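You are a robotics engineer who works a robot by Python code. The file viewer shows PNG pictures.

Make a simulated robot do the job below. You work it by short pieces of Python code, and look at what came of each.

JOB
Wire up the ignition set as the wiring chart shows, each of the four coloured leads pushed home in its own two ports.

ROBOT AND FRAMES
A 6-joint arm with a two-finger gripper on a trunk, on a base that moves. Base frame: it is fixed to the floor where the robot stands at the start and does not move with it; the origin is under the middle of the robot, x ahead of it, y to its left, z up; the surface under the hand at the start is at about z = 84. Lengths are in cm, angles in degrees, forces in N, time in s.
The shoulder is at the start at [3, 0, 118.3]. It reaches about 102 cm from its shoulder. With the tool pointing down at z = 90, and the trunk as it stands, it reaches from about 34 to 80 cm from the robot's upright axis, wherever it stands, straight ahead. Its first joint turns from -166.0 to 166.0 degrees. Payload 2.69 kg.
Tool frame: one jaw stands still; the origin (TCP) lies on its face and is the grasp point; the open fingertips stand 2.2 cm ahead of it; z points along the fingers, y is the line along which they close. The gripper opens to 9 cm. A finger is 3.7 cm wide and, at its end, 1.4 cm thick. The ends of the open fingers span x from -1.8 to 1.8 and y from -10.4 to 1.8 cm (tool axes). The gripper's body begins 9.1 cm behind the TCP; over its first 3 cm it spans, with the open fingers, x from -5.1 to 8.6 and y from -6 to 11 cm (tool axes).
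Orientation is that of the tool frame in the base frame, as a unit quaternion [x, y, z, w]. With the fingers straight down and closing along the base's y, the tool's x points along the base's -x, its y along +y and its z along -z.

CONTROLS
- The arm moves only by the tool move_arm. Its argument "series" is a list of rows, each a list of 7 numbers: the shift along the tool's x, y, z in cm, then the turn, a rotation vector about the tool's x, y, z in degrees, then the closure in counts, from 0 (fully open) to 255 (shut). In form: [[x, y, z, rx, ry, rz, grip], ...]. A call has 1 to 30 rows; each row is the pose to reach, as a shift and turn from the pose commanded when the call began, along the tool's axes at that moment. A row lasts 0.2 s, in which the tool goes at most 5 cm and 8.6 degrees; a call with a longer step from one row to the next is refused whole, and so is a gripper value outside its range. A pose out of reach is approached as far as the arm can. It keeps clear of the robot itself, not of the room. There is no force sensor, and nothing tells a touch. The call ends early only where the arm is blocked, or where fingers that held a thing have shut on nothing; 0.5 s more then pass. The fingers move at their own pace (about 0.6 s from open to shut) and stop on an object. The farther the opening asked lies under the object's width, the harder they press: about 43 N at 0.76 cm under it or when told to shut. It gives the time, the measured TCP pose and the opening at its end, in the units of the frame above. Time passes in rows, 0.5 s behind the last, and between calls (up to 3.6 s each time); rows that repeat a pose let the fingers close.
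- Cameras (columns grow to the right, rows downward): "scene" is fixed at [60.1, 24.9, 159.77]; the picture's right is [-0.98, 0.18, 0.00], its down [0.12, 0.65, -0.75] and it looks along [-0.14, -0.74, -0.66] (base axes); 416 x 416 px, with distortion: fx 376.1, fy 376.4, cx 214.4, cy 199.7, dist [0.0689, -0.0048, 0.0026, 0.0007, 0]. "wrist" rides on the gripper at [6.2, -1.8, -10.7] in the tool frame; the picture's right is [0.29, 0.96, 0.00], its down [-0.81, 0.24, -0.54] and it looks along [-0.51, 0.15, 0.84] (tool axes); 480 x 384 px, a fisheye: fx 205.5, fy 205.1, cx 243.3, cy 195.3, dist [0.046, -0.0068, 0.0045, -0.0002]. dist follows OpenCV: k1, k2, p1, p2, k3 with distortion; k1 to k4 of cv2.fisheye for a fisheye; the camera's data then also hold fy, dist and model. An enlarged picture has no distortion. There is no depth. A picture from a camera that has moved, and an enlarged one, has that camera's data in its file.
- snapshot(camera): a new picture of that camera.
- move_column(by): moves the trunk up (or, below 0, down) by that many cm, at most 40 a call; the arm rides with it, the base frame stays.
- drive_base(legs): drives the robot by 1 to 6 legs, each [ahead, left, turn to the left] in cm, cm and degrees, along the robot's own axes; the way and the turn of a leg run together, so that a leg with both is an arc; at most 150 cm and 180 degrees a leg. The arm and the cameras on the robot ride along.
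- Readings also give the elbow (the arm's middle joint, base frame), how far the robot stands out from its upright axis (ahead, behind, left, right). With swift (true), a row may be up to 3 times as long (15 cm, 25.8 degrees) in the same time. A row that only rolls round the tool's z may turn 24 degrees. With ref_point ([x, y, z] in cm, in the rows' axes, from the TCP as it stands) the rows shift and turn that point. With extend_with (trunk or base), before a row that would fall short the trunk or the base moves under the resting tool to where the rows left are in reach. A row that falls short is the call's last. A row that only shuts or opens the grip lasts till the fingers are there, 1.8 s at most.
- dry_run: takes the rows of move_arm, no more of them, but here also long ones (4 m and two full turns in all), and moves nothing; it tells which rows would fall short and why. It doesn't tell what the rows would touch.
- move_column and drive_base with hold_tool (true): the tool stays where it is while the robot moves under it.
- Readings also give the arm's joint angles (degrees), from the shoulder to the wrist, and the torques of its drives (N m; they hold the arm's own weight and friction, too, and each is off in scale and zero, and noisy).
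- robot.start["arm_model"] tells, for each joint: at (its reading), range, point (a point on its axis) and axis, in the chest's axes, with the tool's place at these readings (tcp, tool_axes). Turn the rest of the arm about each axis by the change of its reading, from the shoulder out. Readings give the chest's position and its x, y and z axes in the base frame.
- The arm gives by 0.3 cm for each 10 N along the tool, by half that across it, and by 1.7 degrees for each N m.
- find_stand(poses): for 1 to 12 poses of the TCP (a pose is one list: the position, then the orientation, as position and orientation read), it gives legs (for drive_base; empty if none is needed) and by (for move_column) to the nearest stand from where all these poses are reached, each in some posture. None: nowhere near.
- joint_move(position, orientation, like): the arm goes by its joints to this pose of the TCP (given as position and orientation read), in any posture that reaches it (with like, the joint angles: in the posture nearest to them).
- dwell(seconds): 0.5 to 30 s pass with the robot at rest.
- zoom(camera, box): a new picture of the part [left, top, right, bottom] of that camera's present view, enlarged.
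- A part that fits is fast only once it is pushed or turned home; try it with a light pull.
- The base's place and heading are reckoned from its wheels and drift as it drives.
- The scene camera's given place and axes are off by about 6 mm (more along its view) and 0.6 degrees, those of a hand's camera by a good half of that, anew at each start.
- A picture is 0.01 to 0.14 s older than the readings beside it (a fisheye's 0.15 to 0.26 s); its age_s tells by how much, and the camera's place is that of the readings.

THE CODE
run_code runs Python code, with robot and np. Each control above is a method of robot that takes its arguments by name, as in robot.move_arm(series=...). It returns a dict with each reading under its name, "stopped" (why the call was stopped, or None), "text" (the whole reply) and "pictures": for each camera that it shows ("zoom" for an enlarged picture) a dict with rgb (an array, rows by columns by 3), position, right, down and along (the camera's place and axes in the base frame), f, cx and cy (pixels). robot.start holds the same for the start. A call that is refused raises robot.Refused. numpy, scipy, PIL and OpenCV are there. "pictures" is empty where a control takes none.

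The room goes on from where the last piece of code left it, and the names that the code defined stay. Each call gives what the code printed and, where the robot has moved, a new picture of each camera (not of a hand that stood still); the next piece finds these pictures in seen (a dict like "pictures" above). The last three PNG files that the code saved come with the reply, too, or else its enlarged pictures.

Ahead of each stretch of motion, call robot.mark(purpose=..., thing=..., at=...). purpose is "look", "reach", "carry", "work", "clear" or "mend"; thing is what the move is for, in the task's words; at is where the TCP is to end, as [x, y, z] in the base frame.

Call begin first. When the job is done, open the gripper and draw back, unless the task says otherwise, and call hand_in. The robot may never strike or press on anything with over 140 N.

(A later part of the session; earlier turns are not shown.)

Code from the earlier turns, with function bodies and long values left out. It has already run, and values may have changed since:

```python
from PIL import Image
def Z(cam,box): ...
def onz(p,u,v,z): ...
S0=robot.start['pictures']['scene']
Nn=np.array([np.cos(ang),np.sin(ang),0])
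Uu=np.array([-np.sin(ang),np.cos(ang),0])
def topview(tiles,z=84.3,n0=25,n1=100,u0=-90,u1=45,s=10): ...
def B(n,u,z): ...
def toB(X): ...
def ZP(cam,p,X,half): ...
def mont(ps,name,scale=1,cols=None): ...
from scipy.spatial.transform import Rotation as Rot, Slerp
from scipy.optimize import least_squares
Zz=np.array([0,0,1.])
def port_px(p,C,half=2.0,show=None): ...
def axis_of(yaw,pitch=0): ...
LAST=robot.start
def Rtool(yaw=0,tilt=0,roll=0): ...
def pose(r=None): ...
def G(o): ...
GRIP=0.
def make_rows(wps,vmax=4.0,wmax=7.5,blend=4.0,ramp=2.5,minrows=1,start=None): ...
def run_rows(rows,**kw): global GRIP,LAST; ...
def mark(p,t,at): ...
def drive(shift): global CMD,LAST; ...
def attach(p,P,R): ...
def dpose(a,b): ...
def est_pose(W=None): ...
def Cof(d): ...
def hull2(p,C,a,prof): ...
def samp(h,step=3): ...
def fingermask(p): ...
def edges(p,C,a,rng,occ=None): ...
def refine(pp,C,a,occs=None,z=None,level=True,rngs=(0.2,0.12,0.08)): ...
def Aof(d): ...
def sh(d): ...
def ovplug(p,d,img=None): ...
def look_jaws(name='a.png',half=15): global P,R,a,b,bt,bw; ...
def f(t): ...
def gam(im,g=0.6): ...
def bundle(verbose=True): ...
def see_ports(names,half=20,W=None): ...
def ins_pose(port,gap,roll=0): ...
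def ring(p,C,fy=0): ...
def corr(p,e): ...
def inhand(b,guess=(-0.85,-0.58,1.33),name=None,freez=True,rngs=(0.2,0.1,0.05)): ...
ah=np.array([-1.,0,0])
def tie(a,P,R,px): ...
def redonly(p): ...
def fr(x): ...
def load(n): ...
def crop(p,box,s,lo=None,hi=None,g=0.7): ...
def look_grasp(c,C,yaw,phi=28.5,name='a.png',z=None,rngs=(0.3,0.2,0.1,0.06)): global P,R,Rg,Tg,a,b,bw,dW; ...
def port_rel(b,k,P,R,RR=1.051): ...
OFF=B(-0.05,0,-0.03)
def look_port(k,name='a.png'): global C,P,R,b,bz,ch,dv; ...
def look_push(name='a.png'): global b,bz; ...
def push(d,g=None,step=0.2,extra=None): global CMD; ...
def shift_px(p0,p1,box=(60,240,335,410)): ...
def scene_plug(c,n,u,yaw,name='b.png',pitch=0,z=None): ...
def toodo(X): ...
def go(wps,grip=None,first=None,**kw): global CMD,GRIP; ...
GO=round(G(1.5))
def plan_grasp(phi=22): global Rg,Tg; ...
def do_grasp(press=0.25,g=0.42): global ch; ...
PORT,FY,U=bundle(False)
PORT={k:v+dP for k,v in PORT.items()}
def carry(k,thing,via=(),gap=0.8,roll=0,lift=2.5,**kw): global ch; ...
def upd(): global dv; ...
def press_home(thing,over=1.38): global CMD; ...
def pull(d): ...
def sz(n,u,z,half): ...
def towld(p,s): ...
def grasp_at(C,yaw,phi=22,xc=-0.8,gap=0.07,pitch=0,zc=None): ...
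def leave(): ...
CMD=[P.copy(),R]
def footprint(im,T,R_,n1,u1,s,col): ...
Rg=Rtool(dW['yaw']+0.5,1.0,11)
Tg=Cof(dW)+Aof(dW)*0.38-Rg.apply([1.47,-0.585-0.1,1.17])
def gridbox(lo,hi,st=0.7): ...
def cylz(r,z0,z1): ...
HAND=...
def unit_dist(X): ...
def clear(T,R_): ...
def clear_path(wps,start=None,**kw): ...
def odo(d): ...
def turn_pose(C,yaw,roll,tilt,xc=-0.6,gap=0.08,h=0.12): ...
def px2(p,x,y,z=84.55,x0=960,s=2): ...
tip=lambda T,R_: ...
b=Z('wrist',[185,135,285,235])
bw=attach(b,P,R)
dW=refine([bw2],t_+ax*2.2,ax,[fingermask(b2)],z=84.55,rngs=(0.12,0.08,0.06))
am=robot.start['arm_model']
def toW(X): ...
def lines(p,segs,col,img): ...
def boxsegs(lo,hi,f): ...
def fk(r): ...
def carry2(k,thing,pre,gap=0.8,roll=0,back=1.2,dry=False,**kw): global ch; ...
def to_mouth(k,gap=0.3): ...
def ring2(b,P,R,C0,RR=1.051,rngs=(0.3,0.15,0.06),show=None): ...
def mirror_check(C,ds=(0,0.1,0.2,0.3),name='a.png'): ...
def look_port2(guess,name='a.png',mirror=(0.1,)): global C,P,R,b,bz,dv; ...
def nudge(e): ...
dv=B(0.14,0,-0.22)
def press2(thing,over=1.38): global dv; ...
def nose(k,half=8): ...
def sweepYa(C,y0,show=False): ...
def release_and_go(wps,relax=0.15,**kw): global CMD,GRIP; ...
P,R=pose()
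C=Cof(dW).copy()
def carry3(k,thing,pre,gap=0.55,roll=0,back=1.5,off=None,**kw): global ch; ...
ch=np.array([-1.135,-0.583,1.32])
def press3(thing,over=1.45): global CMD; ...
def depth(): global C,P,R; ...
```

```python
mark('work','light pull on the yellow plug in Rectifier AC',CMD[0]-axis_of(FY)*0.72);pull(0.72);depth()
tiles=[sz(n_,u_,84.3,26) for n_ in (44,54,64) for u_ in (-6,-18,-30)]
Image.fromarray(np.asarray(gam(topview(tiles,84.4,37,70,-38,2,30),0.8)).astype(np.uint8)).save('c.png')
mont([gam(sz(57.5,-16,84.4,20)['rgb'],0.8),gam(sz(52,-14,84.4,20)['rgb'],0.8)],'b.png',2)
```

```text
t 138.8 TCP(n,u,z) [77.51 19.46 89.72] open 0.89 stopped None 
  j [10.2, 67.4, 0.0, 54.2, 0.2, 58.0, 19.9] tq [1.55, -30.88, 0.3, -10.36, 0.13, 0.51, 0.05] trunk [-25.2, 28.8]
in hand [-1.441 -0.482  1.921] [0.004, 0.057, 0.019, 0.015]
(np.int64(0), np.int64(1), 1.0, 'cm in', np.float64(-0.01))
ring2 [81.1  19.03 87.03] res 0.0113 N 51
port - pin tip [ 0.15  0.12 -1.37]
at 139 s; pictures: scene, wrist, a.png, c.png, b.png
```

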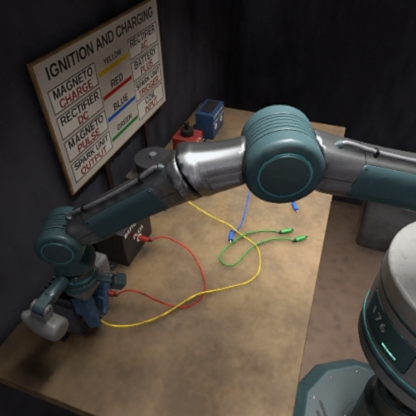

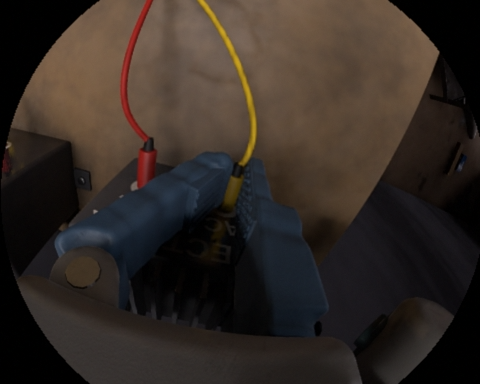

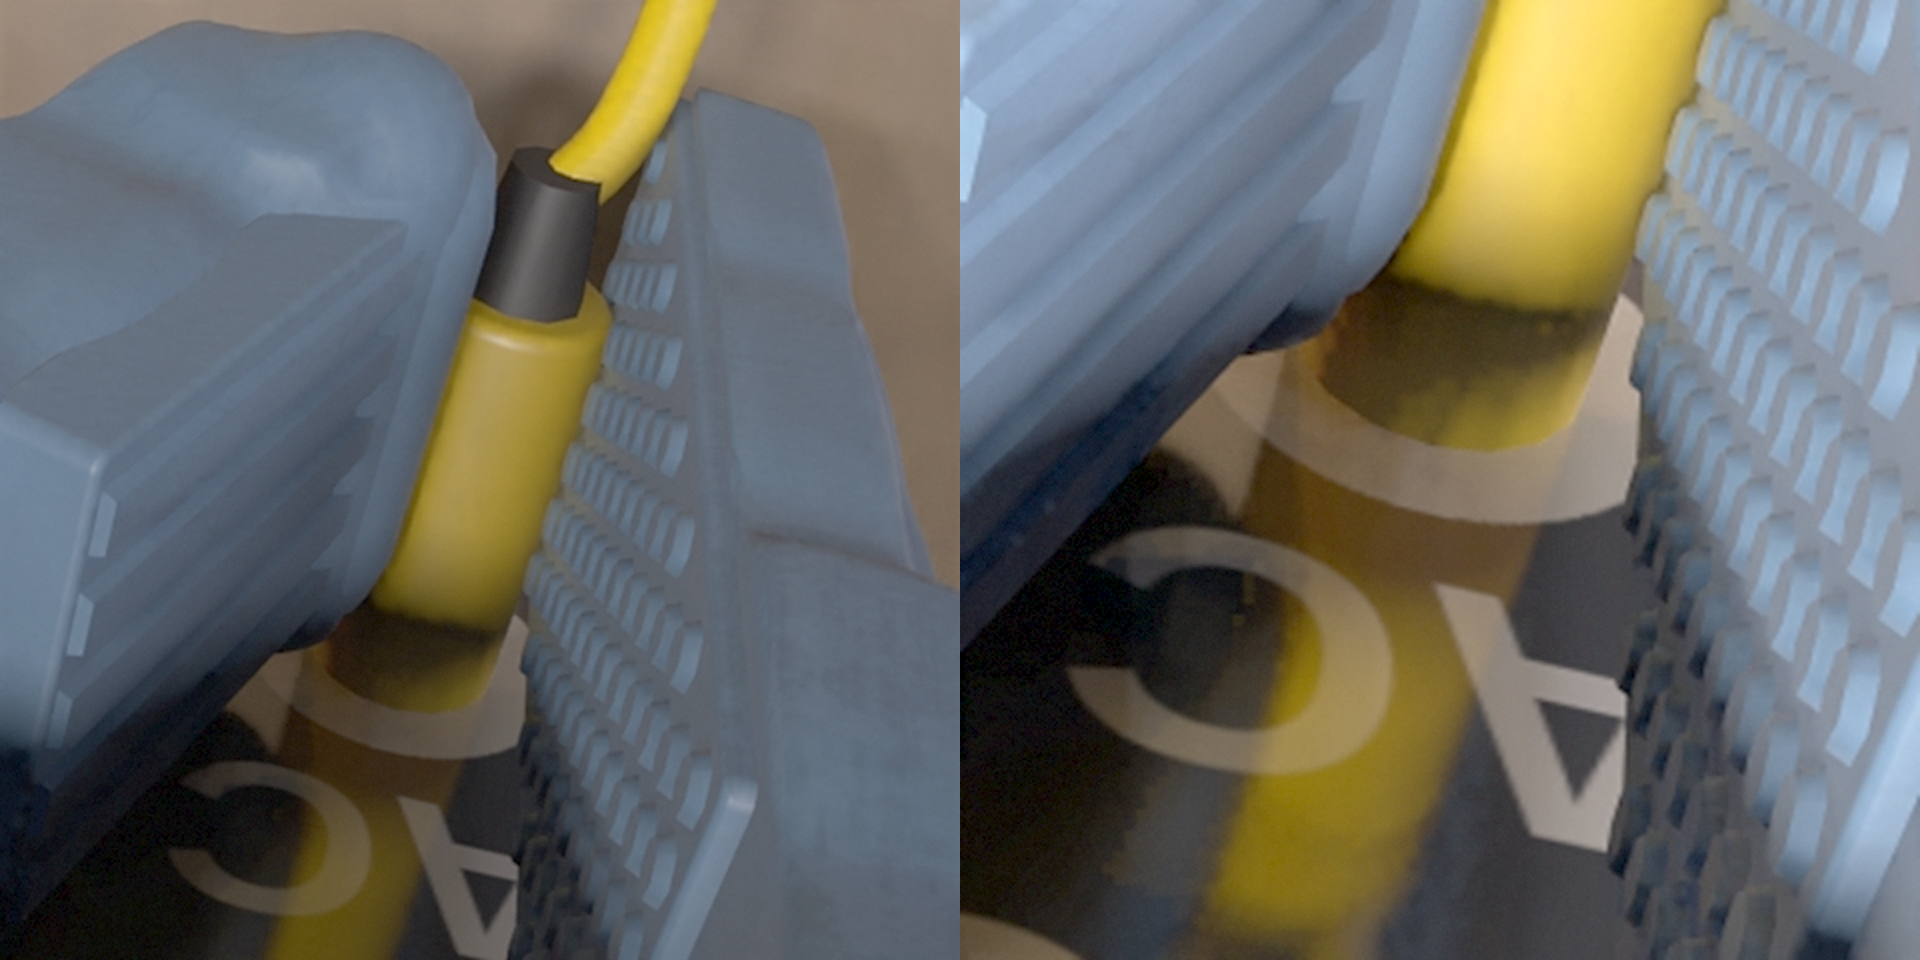

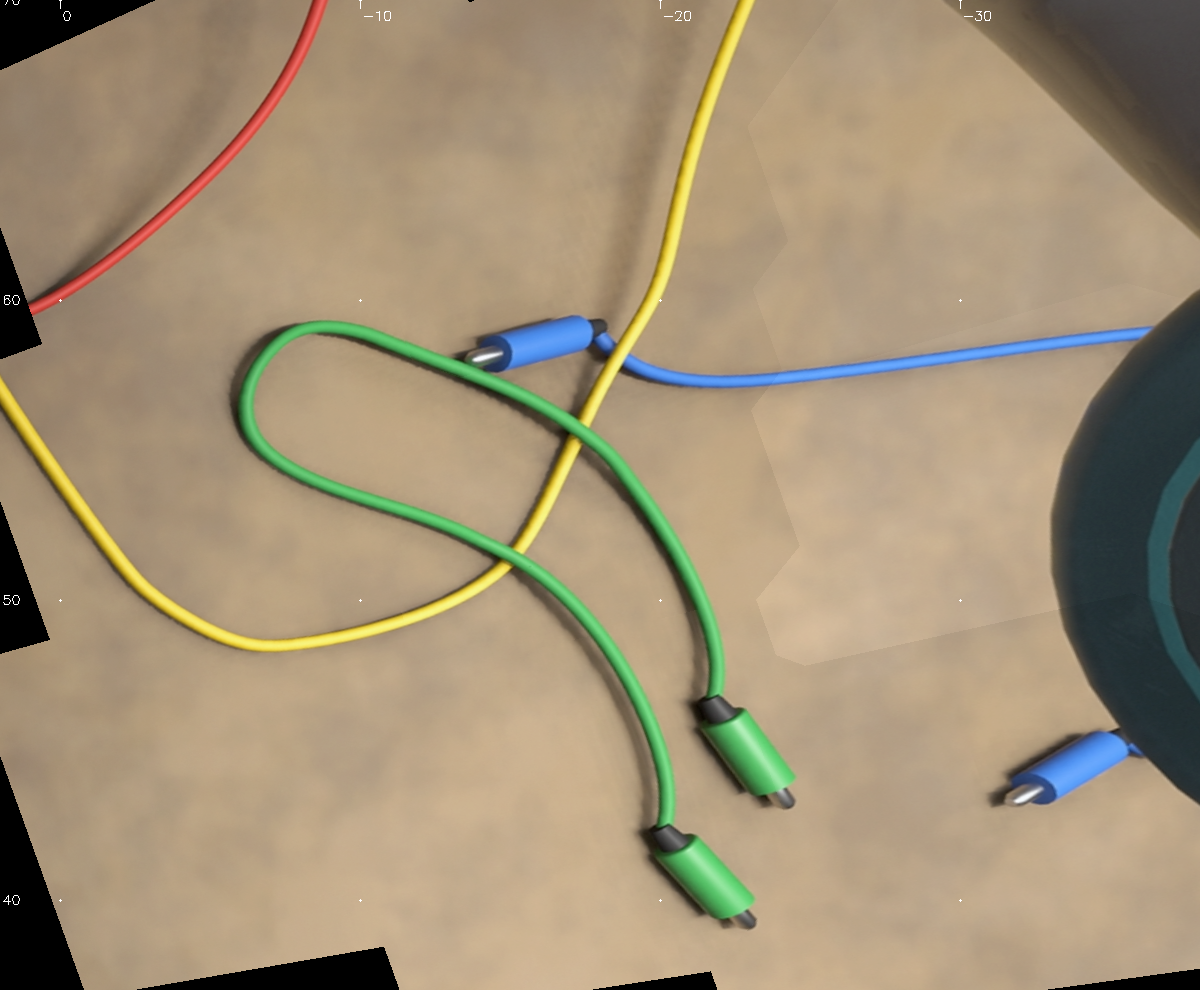

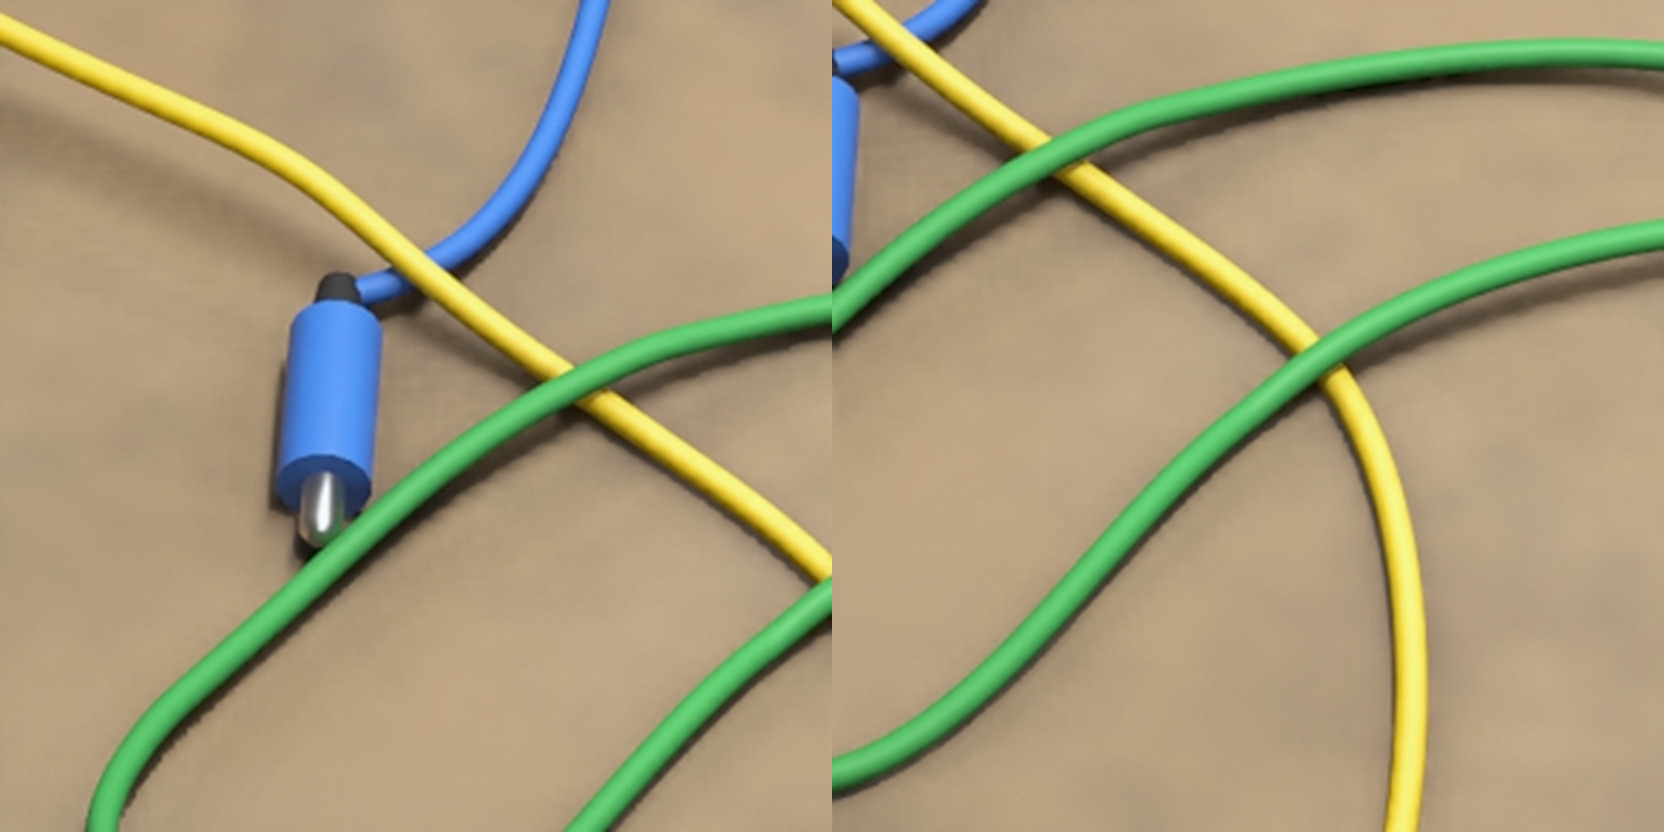

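```python
dGb=scene_plug('G',40.7,-21.6,-138,'a.png');dGa=scene_plug('G',44.9,-23,-143,'b.png');CGb=odo(dGb);CGa=odo(dGa);print(toB(CGb),toB(CGa))
def fkq(q):
    q=np.array(q)-np.array(am['at']);pts=np.vstack([am['point'],am['tcp']]).astype(float);axs=np.vstack([am['axis'],am['tool_axes']]).astype(float)
    for i in range(7):
        if i==2: continue
        Ri=Rot.from_rotvec(np.radians(q[i])*axs[i]/np.linalg.norm(axs[i]));pts[i+1:]=pts[i]+Ri.apply(pts[i+1:]-pts[i]);axs[i+1:]=Ri.apply(axs[i+1:])
    return pts[-1],Rot.from_matrix(axs[-3:].T),pts
def ik(T,R_,chest,q0):
    def f(y):
        p,r,_=fkq(np.insert(y,2,0));return np.r_[p+chest-T,np.degrees((r*R_.inv()).as_rotvec())*0.3]
    s=least_squares(f,np.delete(np.array(q0,float),2));return np.insert(s.x,2,0).round(1),round(float(np.abs(s.fun).max()),2)
chest=np.array(LAST['chest position']);print(toB(chest))
for nm,C_,d_ in (('Gb',CGb,dGb),('Ga',CGa,dGa)):
    T_,R_=grasp_at(C_,d_['yaw'])
    for du in (0,-10,-20,-30,-41):
        print(nm,du,ik(T_,R_,chest+Uu*du,[50+du*1.5,10,0,135,0,40,120-du]))
    print(robot.find_stand(poses=[[*map(float,T_),*map(float,R_.as_quat())]])['text'])
```

```text
{'n': 40.828, 'u': -21.41, 'z': 84.415, 'yaw': -136.833, 'pitch': 0.0, 'res': 0.012, 'N': 136.0}
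{'n': 44.975, 'u': -22.863, 'z': 84.415, 'yaw': -142.964, 'pitch': 0.0, 'res': 0.012, 'N': 139.0}
[ 41.06547831 -21.22337192  84.55      ] [ 45.20831303 -22.68728058  84.55      ]
[  6.36855087  -7.07310822 118.28      ]
Gb 0 (array([ 48.3,  42.6,   0. , 146.6,  21. , -30.2,  98.6]), 0.0)
Gb -10 (array([ 27.7,  42.8,   0. , 148.6,  34.1, -30.5, 107.1]), 0.0)
Gb -20 (array([  7.6,  42.5,   0. , 145.3,  54. , -25.6, 106.9]), 0.0)
Gb -30 (array([ -8. ,  42.8,   0. , 137.4, -95.2,  21.9, 270.4]), 0.0)
Gb -41 (array([-19.8,  45.2,   0. , 124.7, -60.7,  25.1, 245.7]), 0.0)
legs: []
by: 0.0
Ga 0 (array([ 47.2,  42.7,   0. , 139. ,  33.9, -23.3,  92.3]), 0.0)
Ga -10 (array([ 29.7,  42.6,   0. , 141.2,  46.9, -24.3,  97.2]), 0.0)
Ga -20 (array([ 12.3,  42.7,   0. , 138.7,  67.8, -22.4,  93.3]), 0.0)
Ga -30 (array([ -2.3,  43.7,   0. , 131.8, -83.1,  22. , 257.7]), 0.0)
Ga -41 (array([-14.2,  46.4,   0. , 120.1, -54.5,  27. , 239.4]), 0.0)
legs: []
by: 0.0
at 139 s; pictures: scene, wrist, a.png, b.png
```

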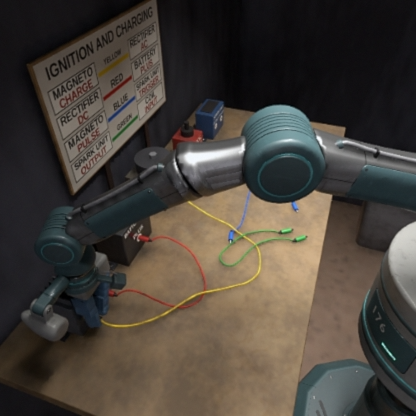

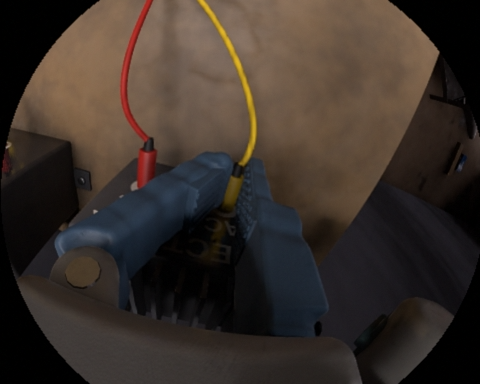

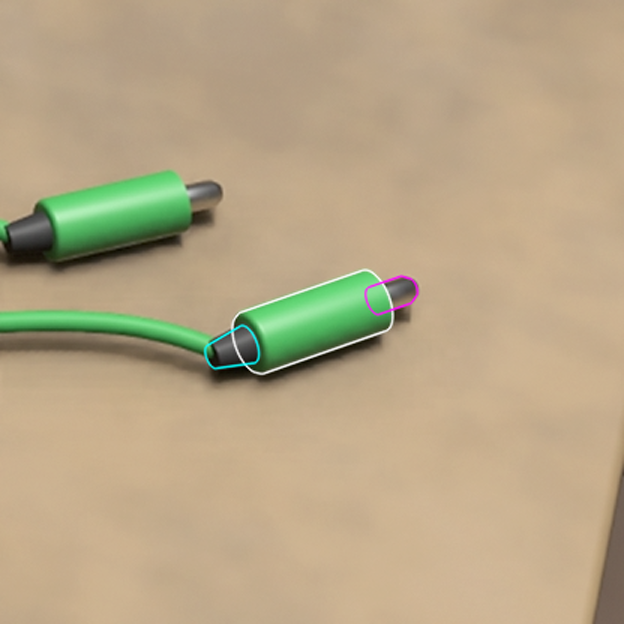

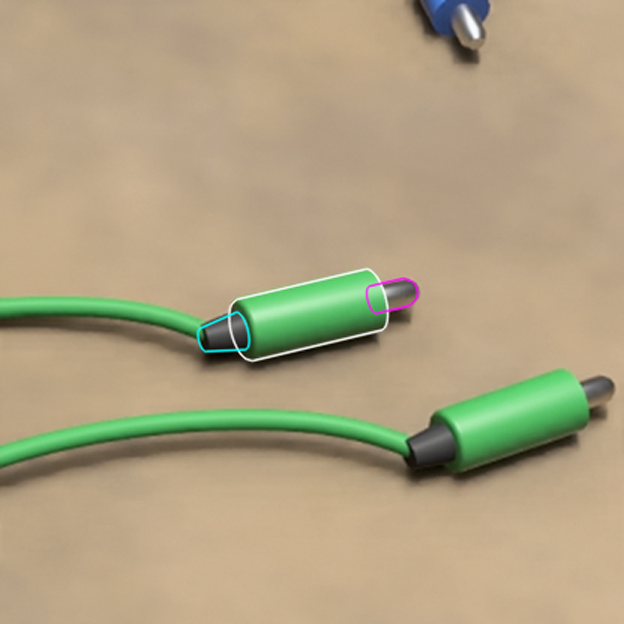

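```python
Sc=corr(S0,U['sc'])
print([toB(onz(Sc,x,y,0)).round(0) for x,y in ((358,243),(385,249))],LAST['stands out'])
TGb,RGb=grasp_at(CGb,dGb['yaw'])
def chk(wps,start,chest,q0,**kw):
    q=np.array(q0,float);out=[]
    for r in make_rows(wps,start=start,**kw):
        q,e=ik(start[0]+start[1].apply(r[:3]),start[1]*Rot.from_rotvec(np.radians(r[3:6])),chest,q);out.append(np.r_[q,e])
    out=np.array(out);print('rows',len(out),'\n min',out.min(0),'\n max',out.max(0),'\n step',np.abs(np.diff(np.vstack([np.r_[q0,0],out]),axis=0)).max(0).round(1),'\n end',out[-1]);return q
c0=[CMD[0]+axis_of(FY)*0.1,CMD[1]]
w1=[(c0[0]+B(0,0.3,1.5),c0[1],GO),(c0[0]+B(-2,0.3,4.5),c0[1],GO),(B(68,20,99),Rtool(30,0,4),GO),(B(55,20,98),Rtool(120,0,18),GO)]
print(clear_path(w1,start=c0,blend=2));q=chk(w1,c0,chest,LAST['joint angles'],vmax=3,wmax=8.3,blend=2,ramp=3)
c1=[B(55,-21,98),w1[-1][1]]
w2=[(B(47,-21,94),Rtool(175,0,22),GO),(TGb+Zz*3.5,RGb,GO),(TGb+Zz*2.0,RGb,GO)]
q=chk(w2,c1,chest-Uu*41,q,vmax=3,wmax=8,blend=2,ramp=3)
```

```text
[array([  11., -111.,    0.]), array([  -3., -112.,    0.])] [86.1, 27.0, 27.0, 27.0]
(0.77, 'fix', 'rect')
rows 19 
 min [  1.3  44.4   0.   53.2  -0.3  53.2 -90.8   0. ] 
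 max [10.1 67.6  0.  91.2  6.3 62.4 20.8  0. ] 
 step [1.  4.2 0.  6.  1.4 2.1 8.8 0. ] 
 end [  1.3  44.4   0.   91.2  -0.3  62.4 -90.8   0. ]
rows 16 
 min [ -19.8   40.     0.    91.7  -56.8   26.3 -124.6    0. ] 
 max [  0.9  44.3   0.  125.8  -0.9  62.2 -92.    0. ] 
 step [1.9 1.2 0.  3.  7.3 3.7 4.3 0. ] 
 end [ -19.8   42.3    0.   125.5  -56.8   26.3 -118.6    0. ]
at 139 s; pictures: none, as the robot has not moved
```

```python
mark('clear','yellow plug in Rectifier AC',w1[-1][0])
release_and_go(w1,relax=0.1,vmax=3,wmax=8.3,blend=2,ramp=3)
mark('reach','first plug of the green lead',TGb)
drive(B(0,-41,0));STAND=3
mont([gam(nose(k,10)['rgb'],0.6) for k in ('AC','CHARGE')],'a.png',2)
```

```text
t 144.3 TCP(n,u,z) [54.95 19.82 97.75] open 1.47 stopped None 
  j [1.2, 44.1, 0.0, 91.4, -0.4, 62.3, -90.9] tq [1.21, -24.3, 0.16, -9.78, 0.07, 0.38, -0.03] trunk [-25.2, 28.8]
  rows 22 err [-0.05 -0.18 -0.25 -0.06  0.03  0.06]
t 146.9 TCP(n,u,z) [ 55.43 -20.92  97.66] open 1.47 stopped None 
  j [1.2, 44.2, 0.0, 91.4, -0.4, 62.4, -90.9] tq [2.03, -25.14, 0.24, -9.44, -0.03, 0.36, -0.07] trunk [-25.2, 28.8]
  base [  6.01 -48.14   0.  ] -0.8 err [-0.28  0.91 -0.34] [-0.07  0.13  0.51]
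at 147 s; pictures: scene, wrist, a.png
```

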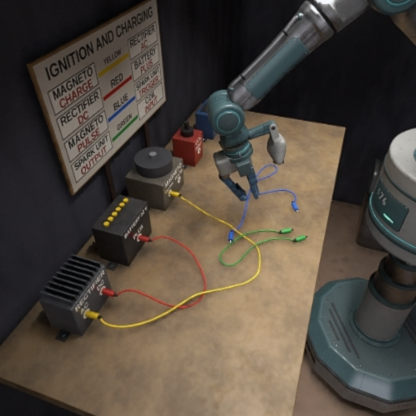

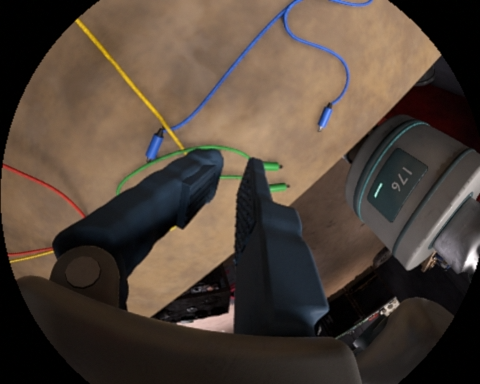

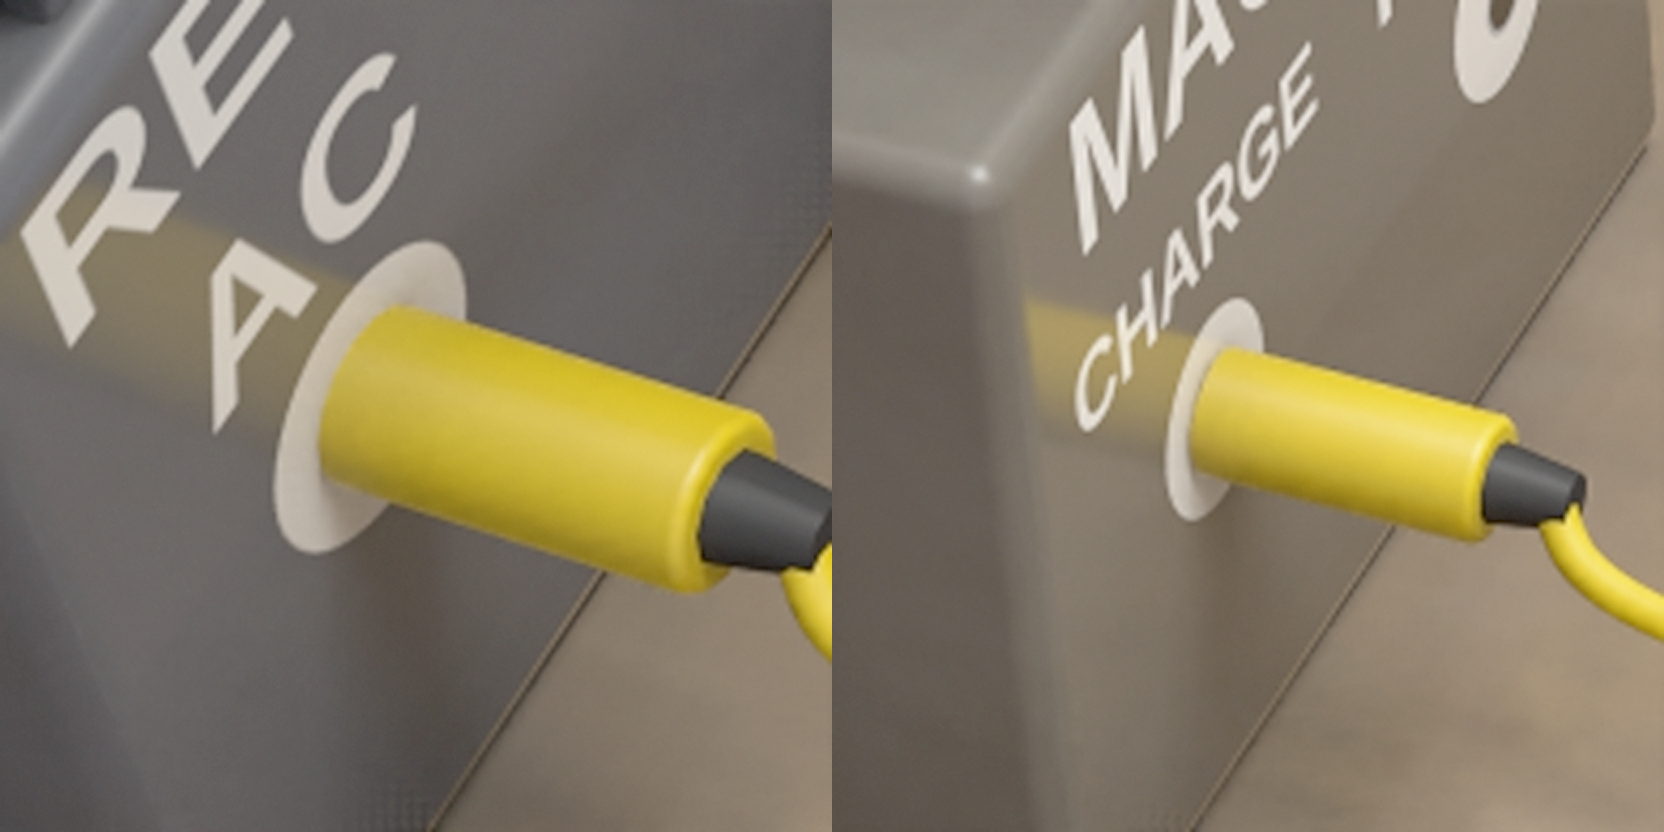

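```python
W=robot.snapshot(camera='wrist')['pictures']['wrist'];P,R=est_pose(W);CMD=[P+B(0.03,0.17,0.22),R];print(toB(P))
Ww=attach(W,P,R);pl={};ims=[]
for nm,c,n_,u_,yw in (('Ba','B',58.4,-15.8,105),('Bb','B',44.4,-33.6,120),('Ga','G',44.9,-23,-143),('Gb','G',40.8,-21.4,-137)):
    d=scene_plug(c,n_,u_,yw,'x.png');Co=odo(d)
    zc=ZP('wrist',Ww,Co,24);p=attach(zc,P,R);ims.append((zc,p,Co,d));pl[nm]=d
out=[]
for zc,p,Co,d in ims:
    dw=refine([p],Co,axis_of(d['yaw']),None,z=84.58,rngs=(0.5,0.3,0.2,0.1));print(toB(Co).round(2),sh(dw),toB(Cof(dw)-Co).round(2));out.append(gam(ovplug(p,dw)))
mont(out,'a.png',1)
import os;os.remove('x.png')
```

```text
[ 55.41215865 -20.9149478   97.66701076]
{'n': 58.555, 'u': -15.842, 'z': 84.415, 'yaw': 104.391, 'pitch': 0.0, 'res': 0.006, 'N': 127.0}
{'n': 44.45, 'u': -33.645, 'z': 84.415, 'yaw': 120.56, 'pitch': 0.0, 'res': 0.009, 'N': 129.0}
{'n': 44.976, 'u': -22.862, 'z': 84.415, 'yaw': -143.044, 'pitch': 0.0, 'res': 0.012, 'N': 138.0}
{'n': 40.829, 'u': -21.41, 'z': 84.415, 'yaw': -136.758, 'pitch': 0.0, 'res': 0.011, 'N': 135.0}
[ 58.81 -15.7   84.55] {'n': 58.741, 'u': -15.259, 'z': 84.58, 'yaw': 104.055, 'pitch': 0.0, 'res': 0.003, 'N': 144.0} [-0.07  0.45  0.03]
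[ 44.65 -33.47  84.55] {'n': 44.923, 'u': -33.383, 'z': 84.58, 'yaw': 119.929, 'pitch': 0.0, 'res': 0.009, 'N': 153.0} [0.27 0.08 0.03]
[ 45.21 -22.69  84.55] {'n': 44.831, 'u': -22.409, 'z': 84.58, 'yaw': -144.955, 'pitch': 0.0, 'res': 0.011, 'N': 126.0} [-0.38  0.28  0.03]
[ 41.07 -21.22  84.55] {'n': 41.122, 'u': -20.63, 'z': 84.58, 'yaw': -138.242, 'pitch': 0.0, 'res': 0.012, 'N': 109.0} [0.06 0.59 0.03]
at 147 s; pictures: a.png
```

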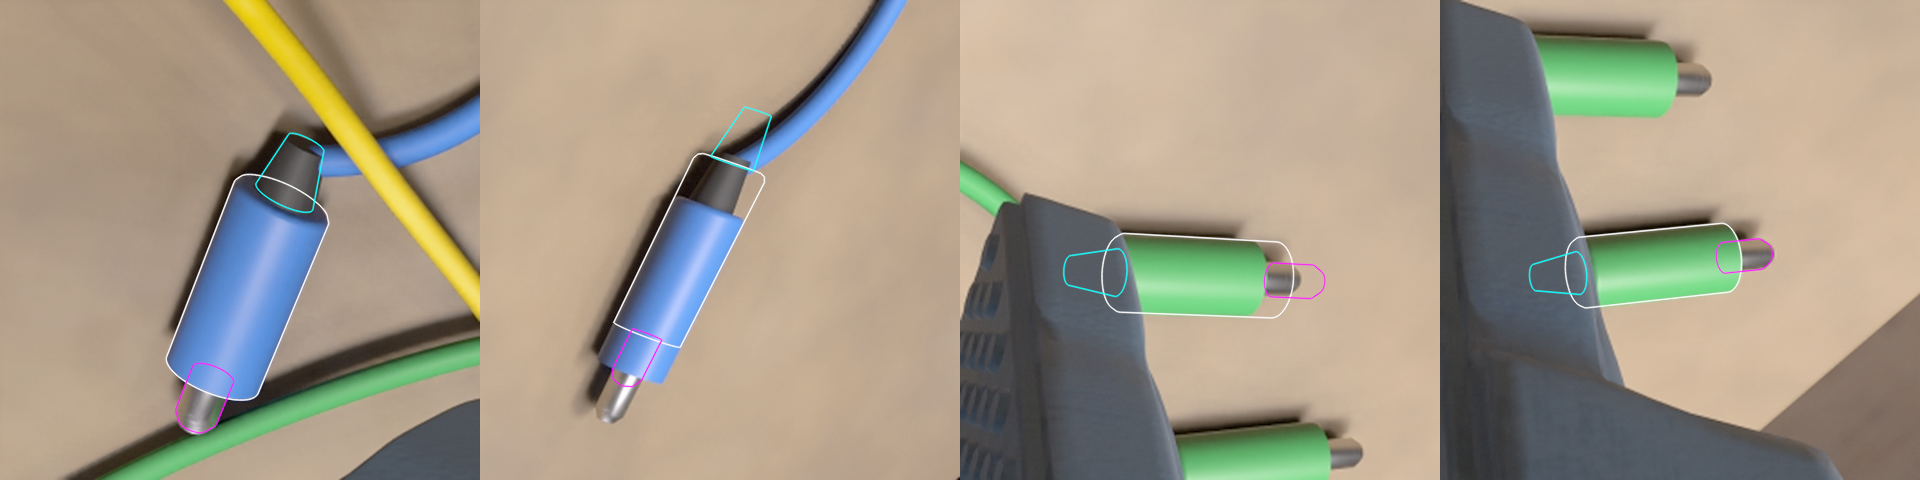

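```python
DRIFT=B(-0.05,0.5,0);PORT2={k:v.copy() for k,v in PORT.items()};PORT={k:v+DRIFT for k,v in PORT2.items()}
CGb=B(41.1,-20.63,84.58);TGb,RGb=grasp_at(CGb,-137.6);chest=np.array(LAST['chest position'])
w2=[(B(47,-21,94),Rtool(175,0,22),GO),(TGb+B(0,0.1,3.2),RGb,GO),(TGb+B(0,0.1,1.5),RGb,GO)]
q=chk(w2,CMD,chest,LAST['joint angles'],vmax=3,wmax=8,blend=2,ramp=3)
print(robot.dry_run(series=make_rows(w2,start=tuple(CMD),vmax=3,wmax=8,blend=2,ramp=3))['text'])
go(w2,vmax=3,wmax=8,blend=2,ramp=3,grip=GRIP)
look_grasp('G',CGb,-137.6,22,rngs=(0.45,0.3,0.2,0.1,0.06));print(R.inv().apply(Cof(dW)-P))
```

```text
rows 16 
 min [ -20.1   40.2    0.    90.9  -56.1   26.4 -124.4    0. ] 
 max [  1.2  44.8   0.  125.   -1.   62.7 -92.1   0. ] 
 step [1.9 1.4 0.  3.  7.2 3.6 4.2 0. ] 
 end [ -20.1   43.     0.   124.8  -56.1   26.4 -118.3    0. ]
every row is in reach
t 151.1 TCP(n,u,z) [ 41.85 -20.33  87.45] open 1.47 stopped None 
  j [-20.5, 42.7, 0.0, 125.1, -56.6, 26.5, -117.7] tq [1.31, -19.56, 0.13, -5.55, -0.02, 0.42, -0.1] trunk [-25.2, 28.8]
  rows 17 err [ 0.06 -0.23 -0.02 -0.18  0.01 -0.08]
{'n': 40.733, 'u': -22.15, 'z': 83.657, 'yaw': -137.532, 'pitch': 0.0, 'res': 0.006, 'N': 117.0} TCP [ 41.73 -20.35  87.4 ] to go [-0.3  -1.36 -2.36  0.19 -0.03  0.12]
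[-1.93324009 -0.80254491  3.72282839]
at 151 s; pictures: scene, wrist, a.png
```

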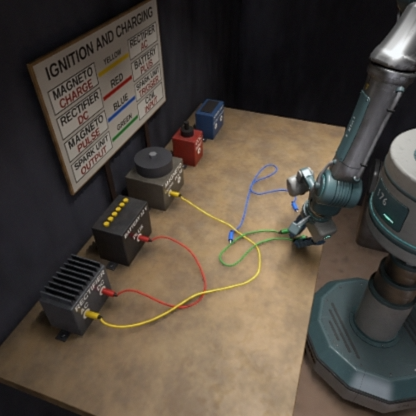

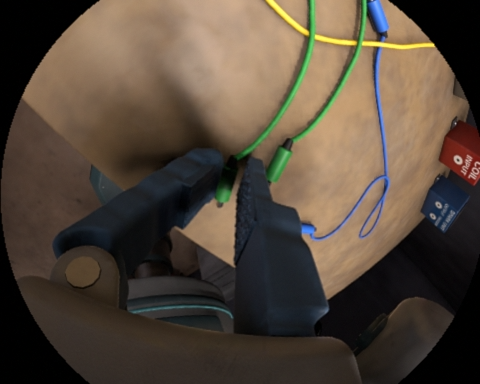

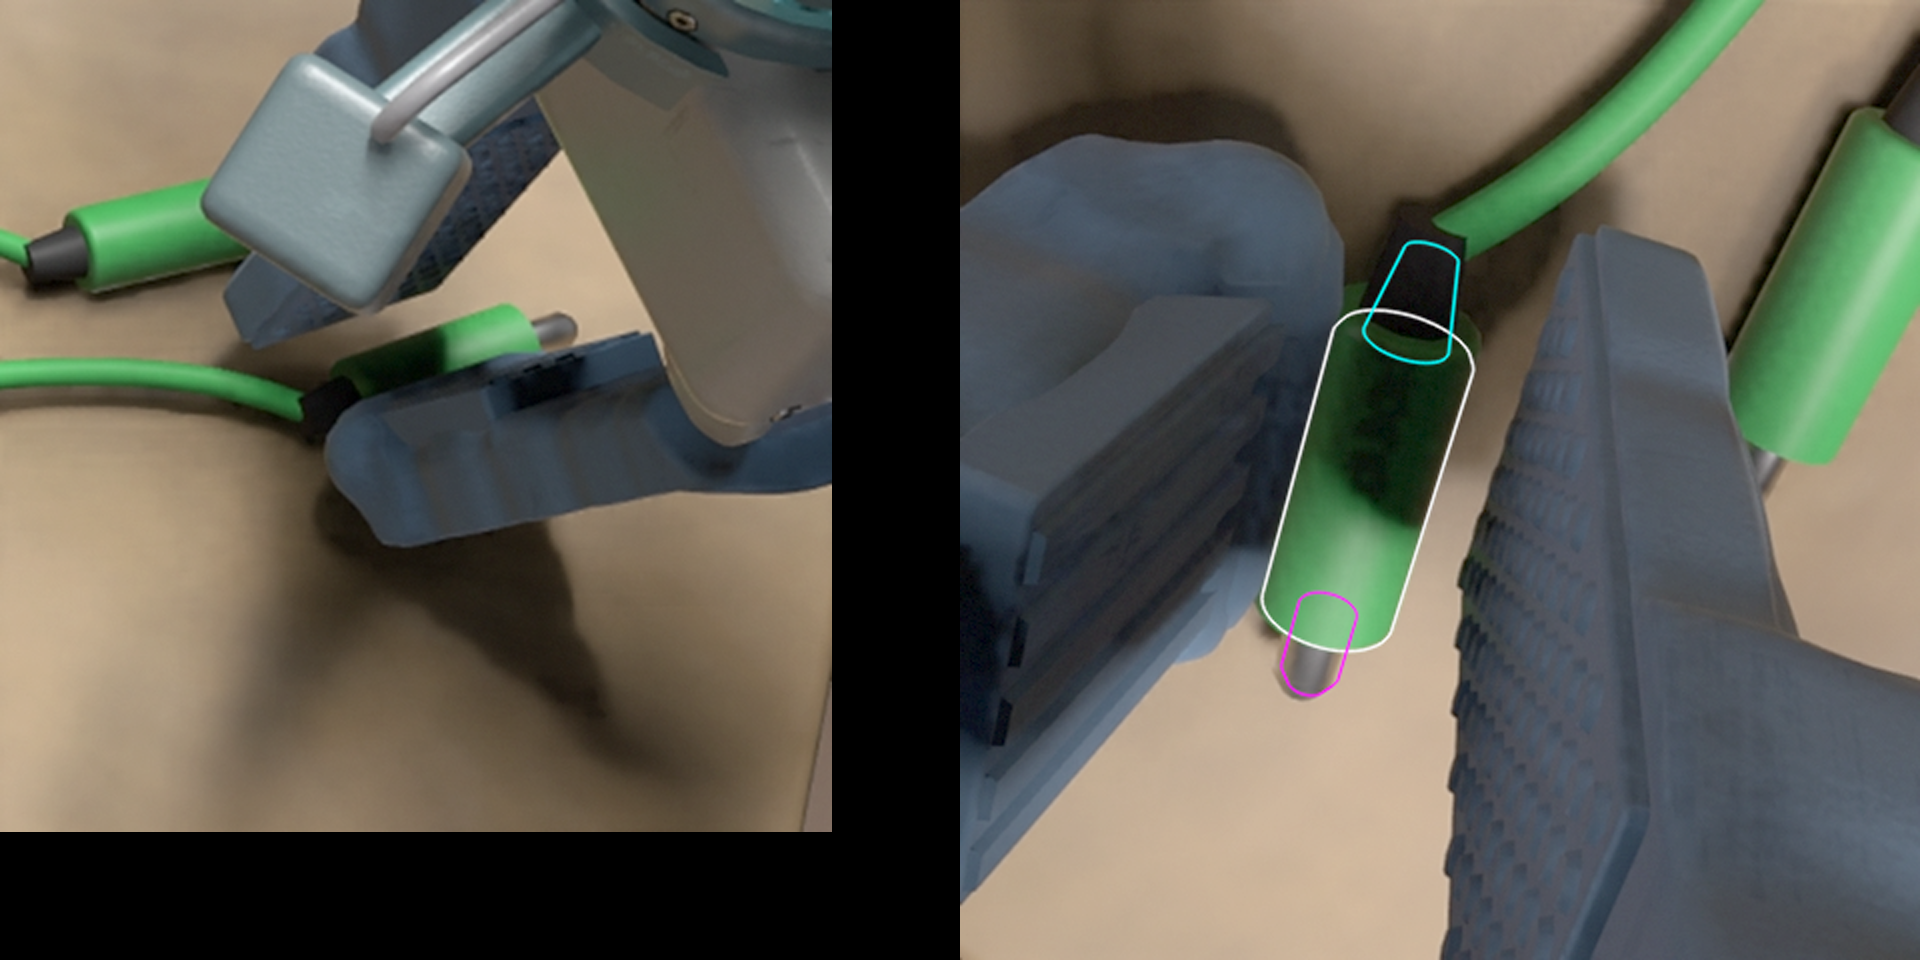

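```python
def bright(p,g=0.5):
    q=dict(p);q['rgb']=(255*(np.asarray(p['rgb'])/255.)**g).astype(np.uint8);return q
def fit_hover(tailpx,tippx,z=84.6):
    global dW,Tg,Rg
    t_=px2(bw,*tailpx,z=z);n_=px2(bw,*tippx,z=z);ax=(n_-t_)/np.linalg.norm(n_-t_);print('len',np.linalg.norm(n_-t_).round(2))
    pb=bright(bw)
    d0=refine([pb],(t_+n_)/2-ax*0.03,ax,[fingermask(b)],z=z,rngs=(0.12,0.08,0.06));print(sh(d0),R.inv().apply(Cof(d0)-P).round(2))
    dW=refine([pb],Cof(d0),Aof(d0),[fingermask(b)],rngs=(0.08,0.06));print(sh(dW),R.inv().apply(Cof(dW)-P).round(2))
    inhand(bright(b,0.7),R.inv().apply(Cof(d0)-P),rngs=(0.1,0.05));mont([gam(ovplug(bw,dW),0.55)],'a.png',2);return d0
d0=fit_hover((1432,232),(1305,685))
W=robot.snapshot(camera='wrist')['pictures']['wrist'];Ww=attach(W,P,R);ims=[]
for k in ('INPUT','OUTPUT','TRIGGER'):
    zc=attach(ZP('wrist',Ww,PORT[k],14),P,R);q,Pp,dia=port_px(zc,PORT[k],2.5);print(k,toB(Pp).round(2),toB(PORT[k]).round(2),round(dia,2));ims.append(gam(zc['rgb']))
mont(ims,'b.png',1)
```

```text
len 4.37
{'n': 40.932, 'u': -21.264, 'z': 84.6, 'yaw': -136.88, 'pitch': 0.0, 'res': 0.008, 'N': 100.0} [-1.19 -0.93  2.65]
{'n': 40.933, 'u': -21.26, 'z': 84.604, 'yaw': -136.84, 'pitch': 0.0, 'res': 0.007, 'N': 103.0} [-1.19 -0.93  2.65]
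in hand [-1.301 -0.917  2.792] [0.003, 0.009, 0.006, 0.009]
INPUT [ 79.8  -46.74  88.18] [ 79.8  -45.62  88.38] 0.69
OUTPUT [ 79.75 -64.03  88.16] [ 79.75 -62.61  88.38] 0.69
TRIGGER [ 79.74 -70.15  88.14] [ 79.74 -68.62  88.38] 0.69
at 151 s; pictures: a.png, b.png
```

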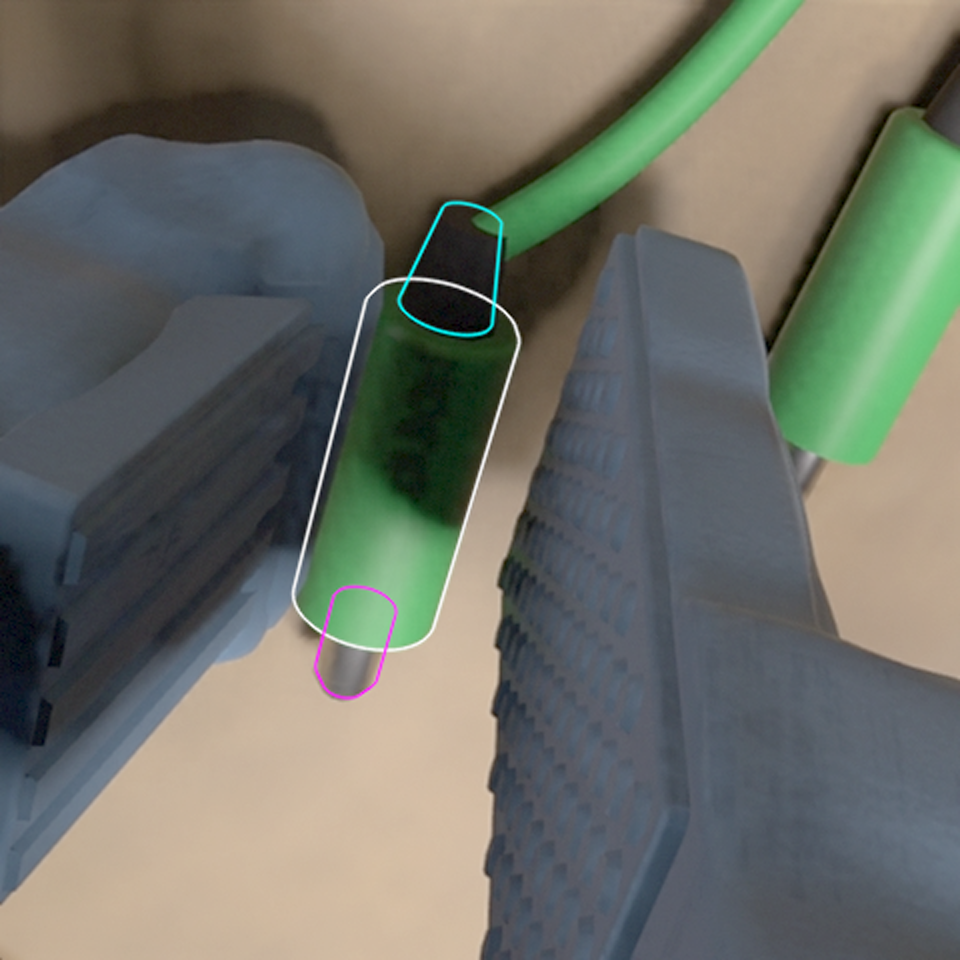

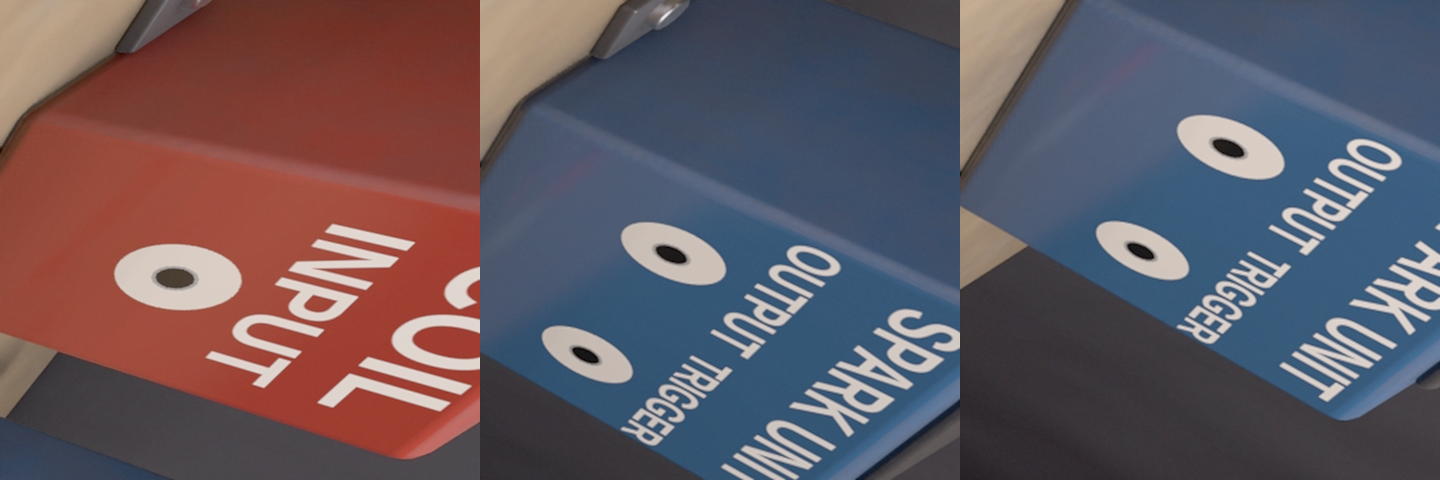

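```python
def grip_now(c,yaw,xc=-0.9,gap=0.1,press=0.27):
    global Tg,Rg,ch
    Tg,Rg=grasp_at(P+R.apply(c),yaw,22,xc=xc,gap=gap);print('to go',dpose((Tg,Rg),(P,R)),'TCP',toB(Tg).round(2))
    Rn=Rg*R.inv()*CMD[1];E=CMD[0]+Tg-P
    go([(E+Zz*0.75,Rn,GRIP),(E-Zz*press,Rn,GRIP)],vmax=1.0,blend=0.2,grip=[G(1.05),G(1.05),G(0.42)])
    look_jaws(half=22);ch=inhand(bright(b,0.7),(xc,-0.585,1.29),name='b.png',rngs=(0.3,0.15,0.08,0.05));print('h',-R.apply(ch)[2])
grip_now([-1.22,-0.925,2.69],-137)
```

```text
to go [-0.02 -0.46 -1.45  0.19 -0.02  0.66] TCP [ 41.7  -20.81  85.95]
t 152.9 TCP(n,u,z) [ 41.75 -20.69  85.98] open 0.86 stopped None 
  j [-20.1, 44.6, 0.0, 125.5, -61.3, 25.0, -113.7] tq [1.99, -15.12, 0.32, -4.91, -0.04, -0.3, -0.08] trunk [-25.2, 28.8]
  rows 7 err [-0.02 -0.13  0.24 -0.26  0.03  0.11]
in hand [-0.792 -0.59   1.347] [0.006, 0.012, 0.008, 0.009]
h 1.470178076736934
at 153 s; pictures: scene, wrist, a.png, b.png
```

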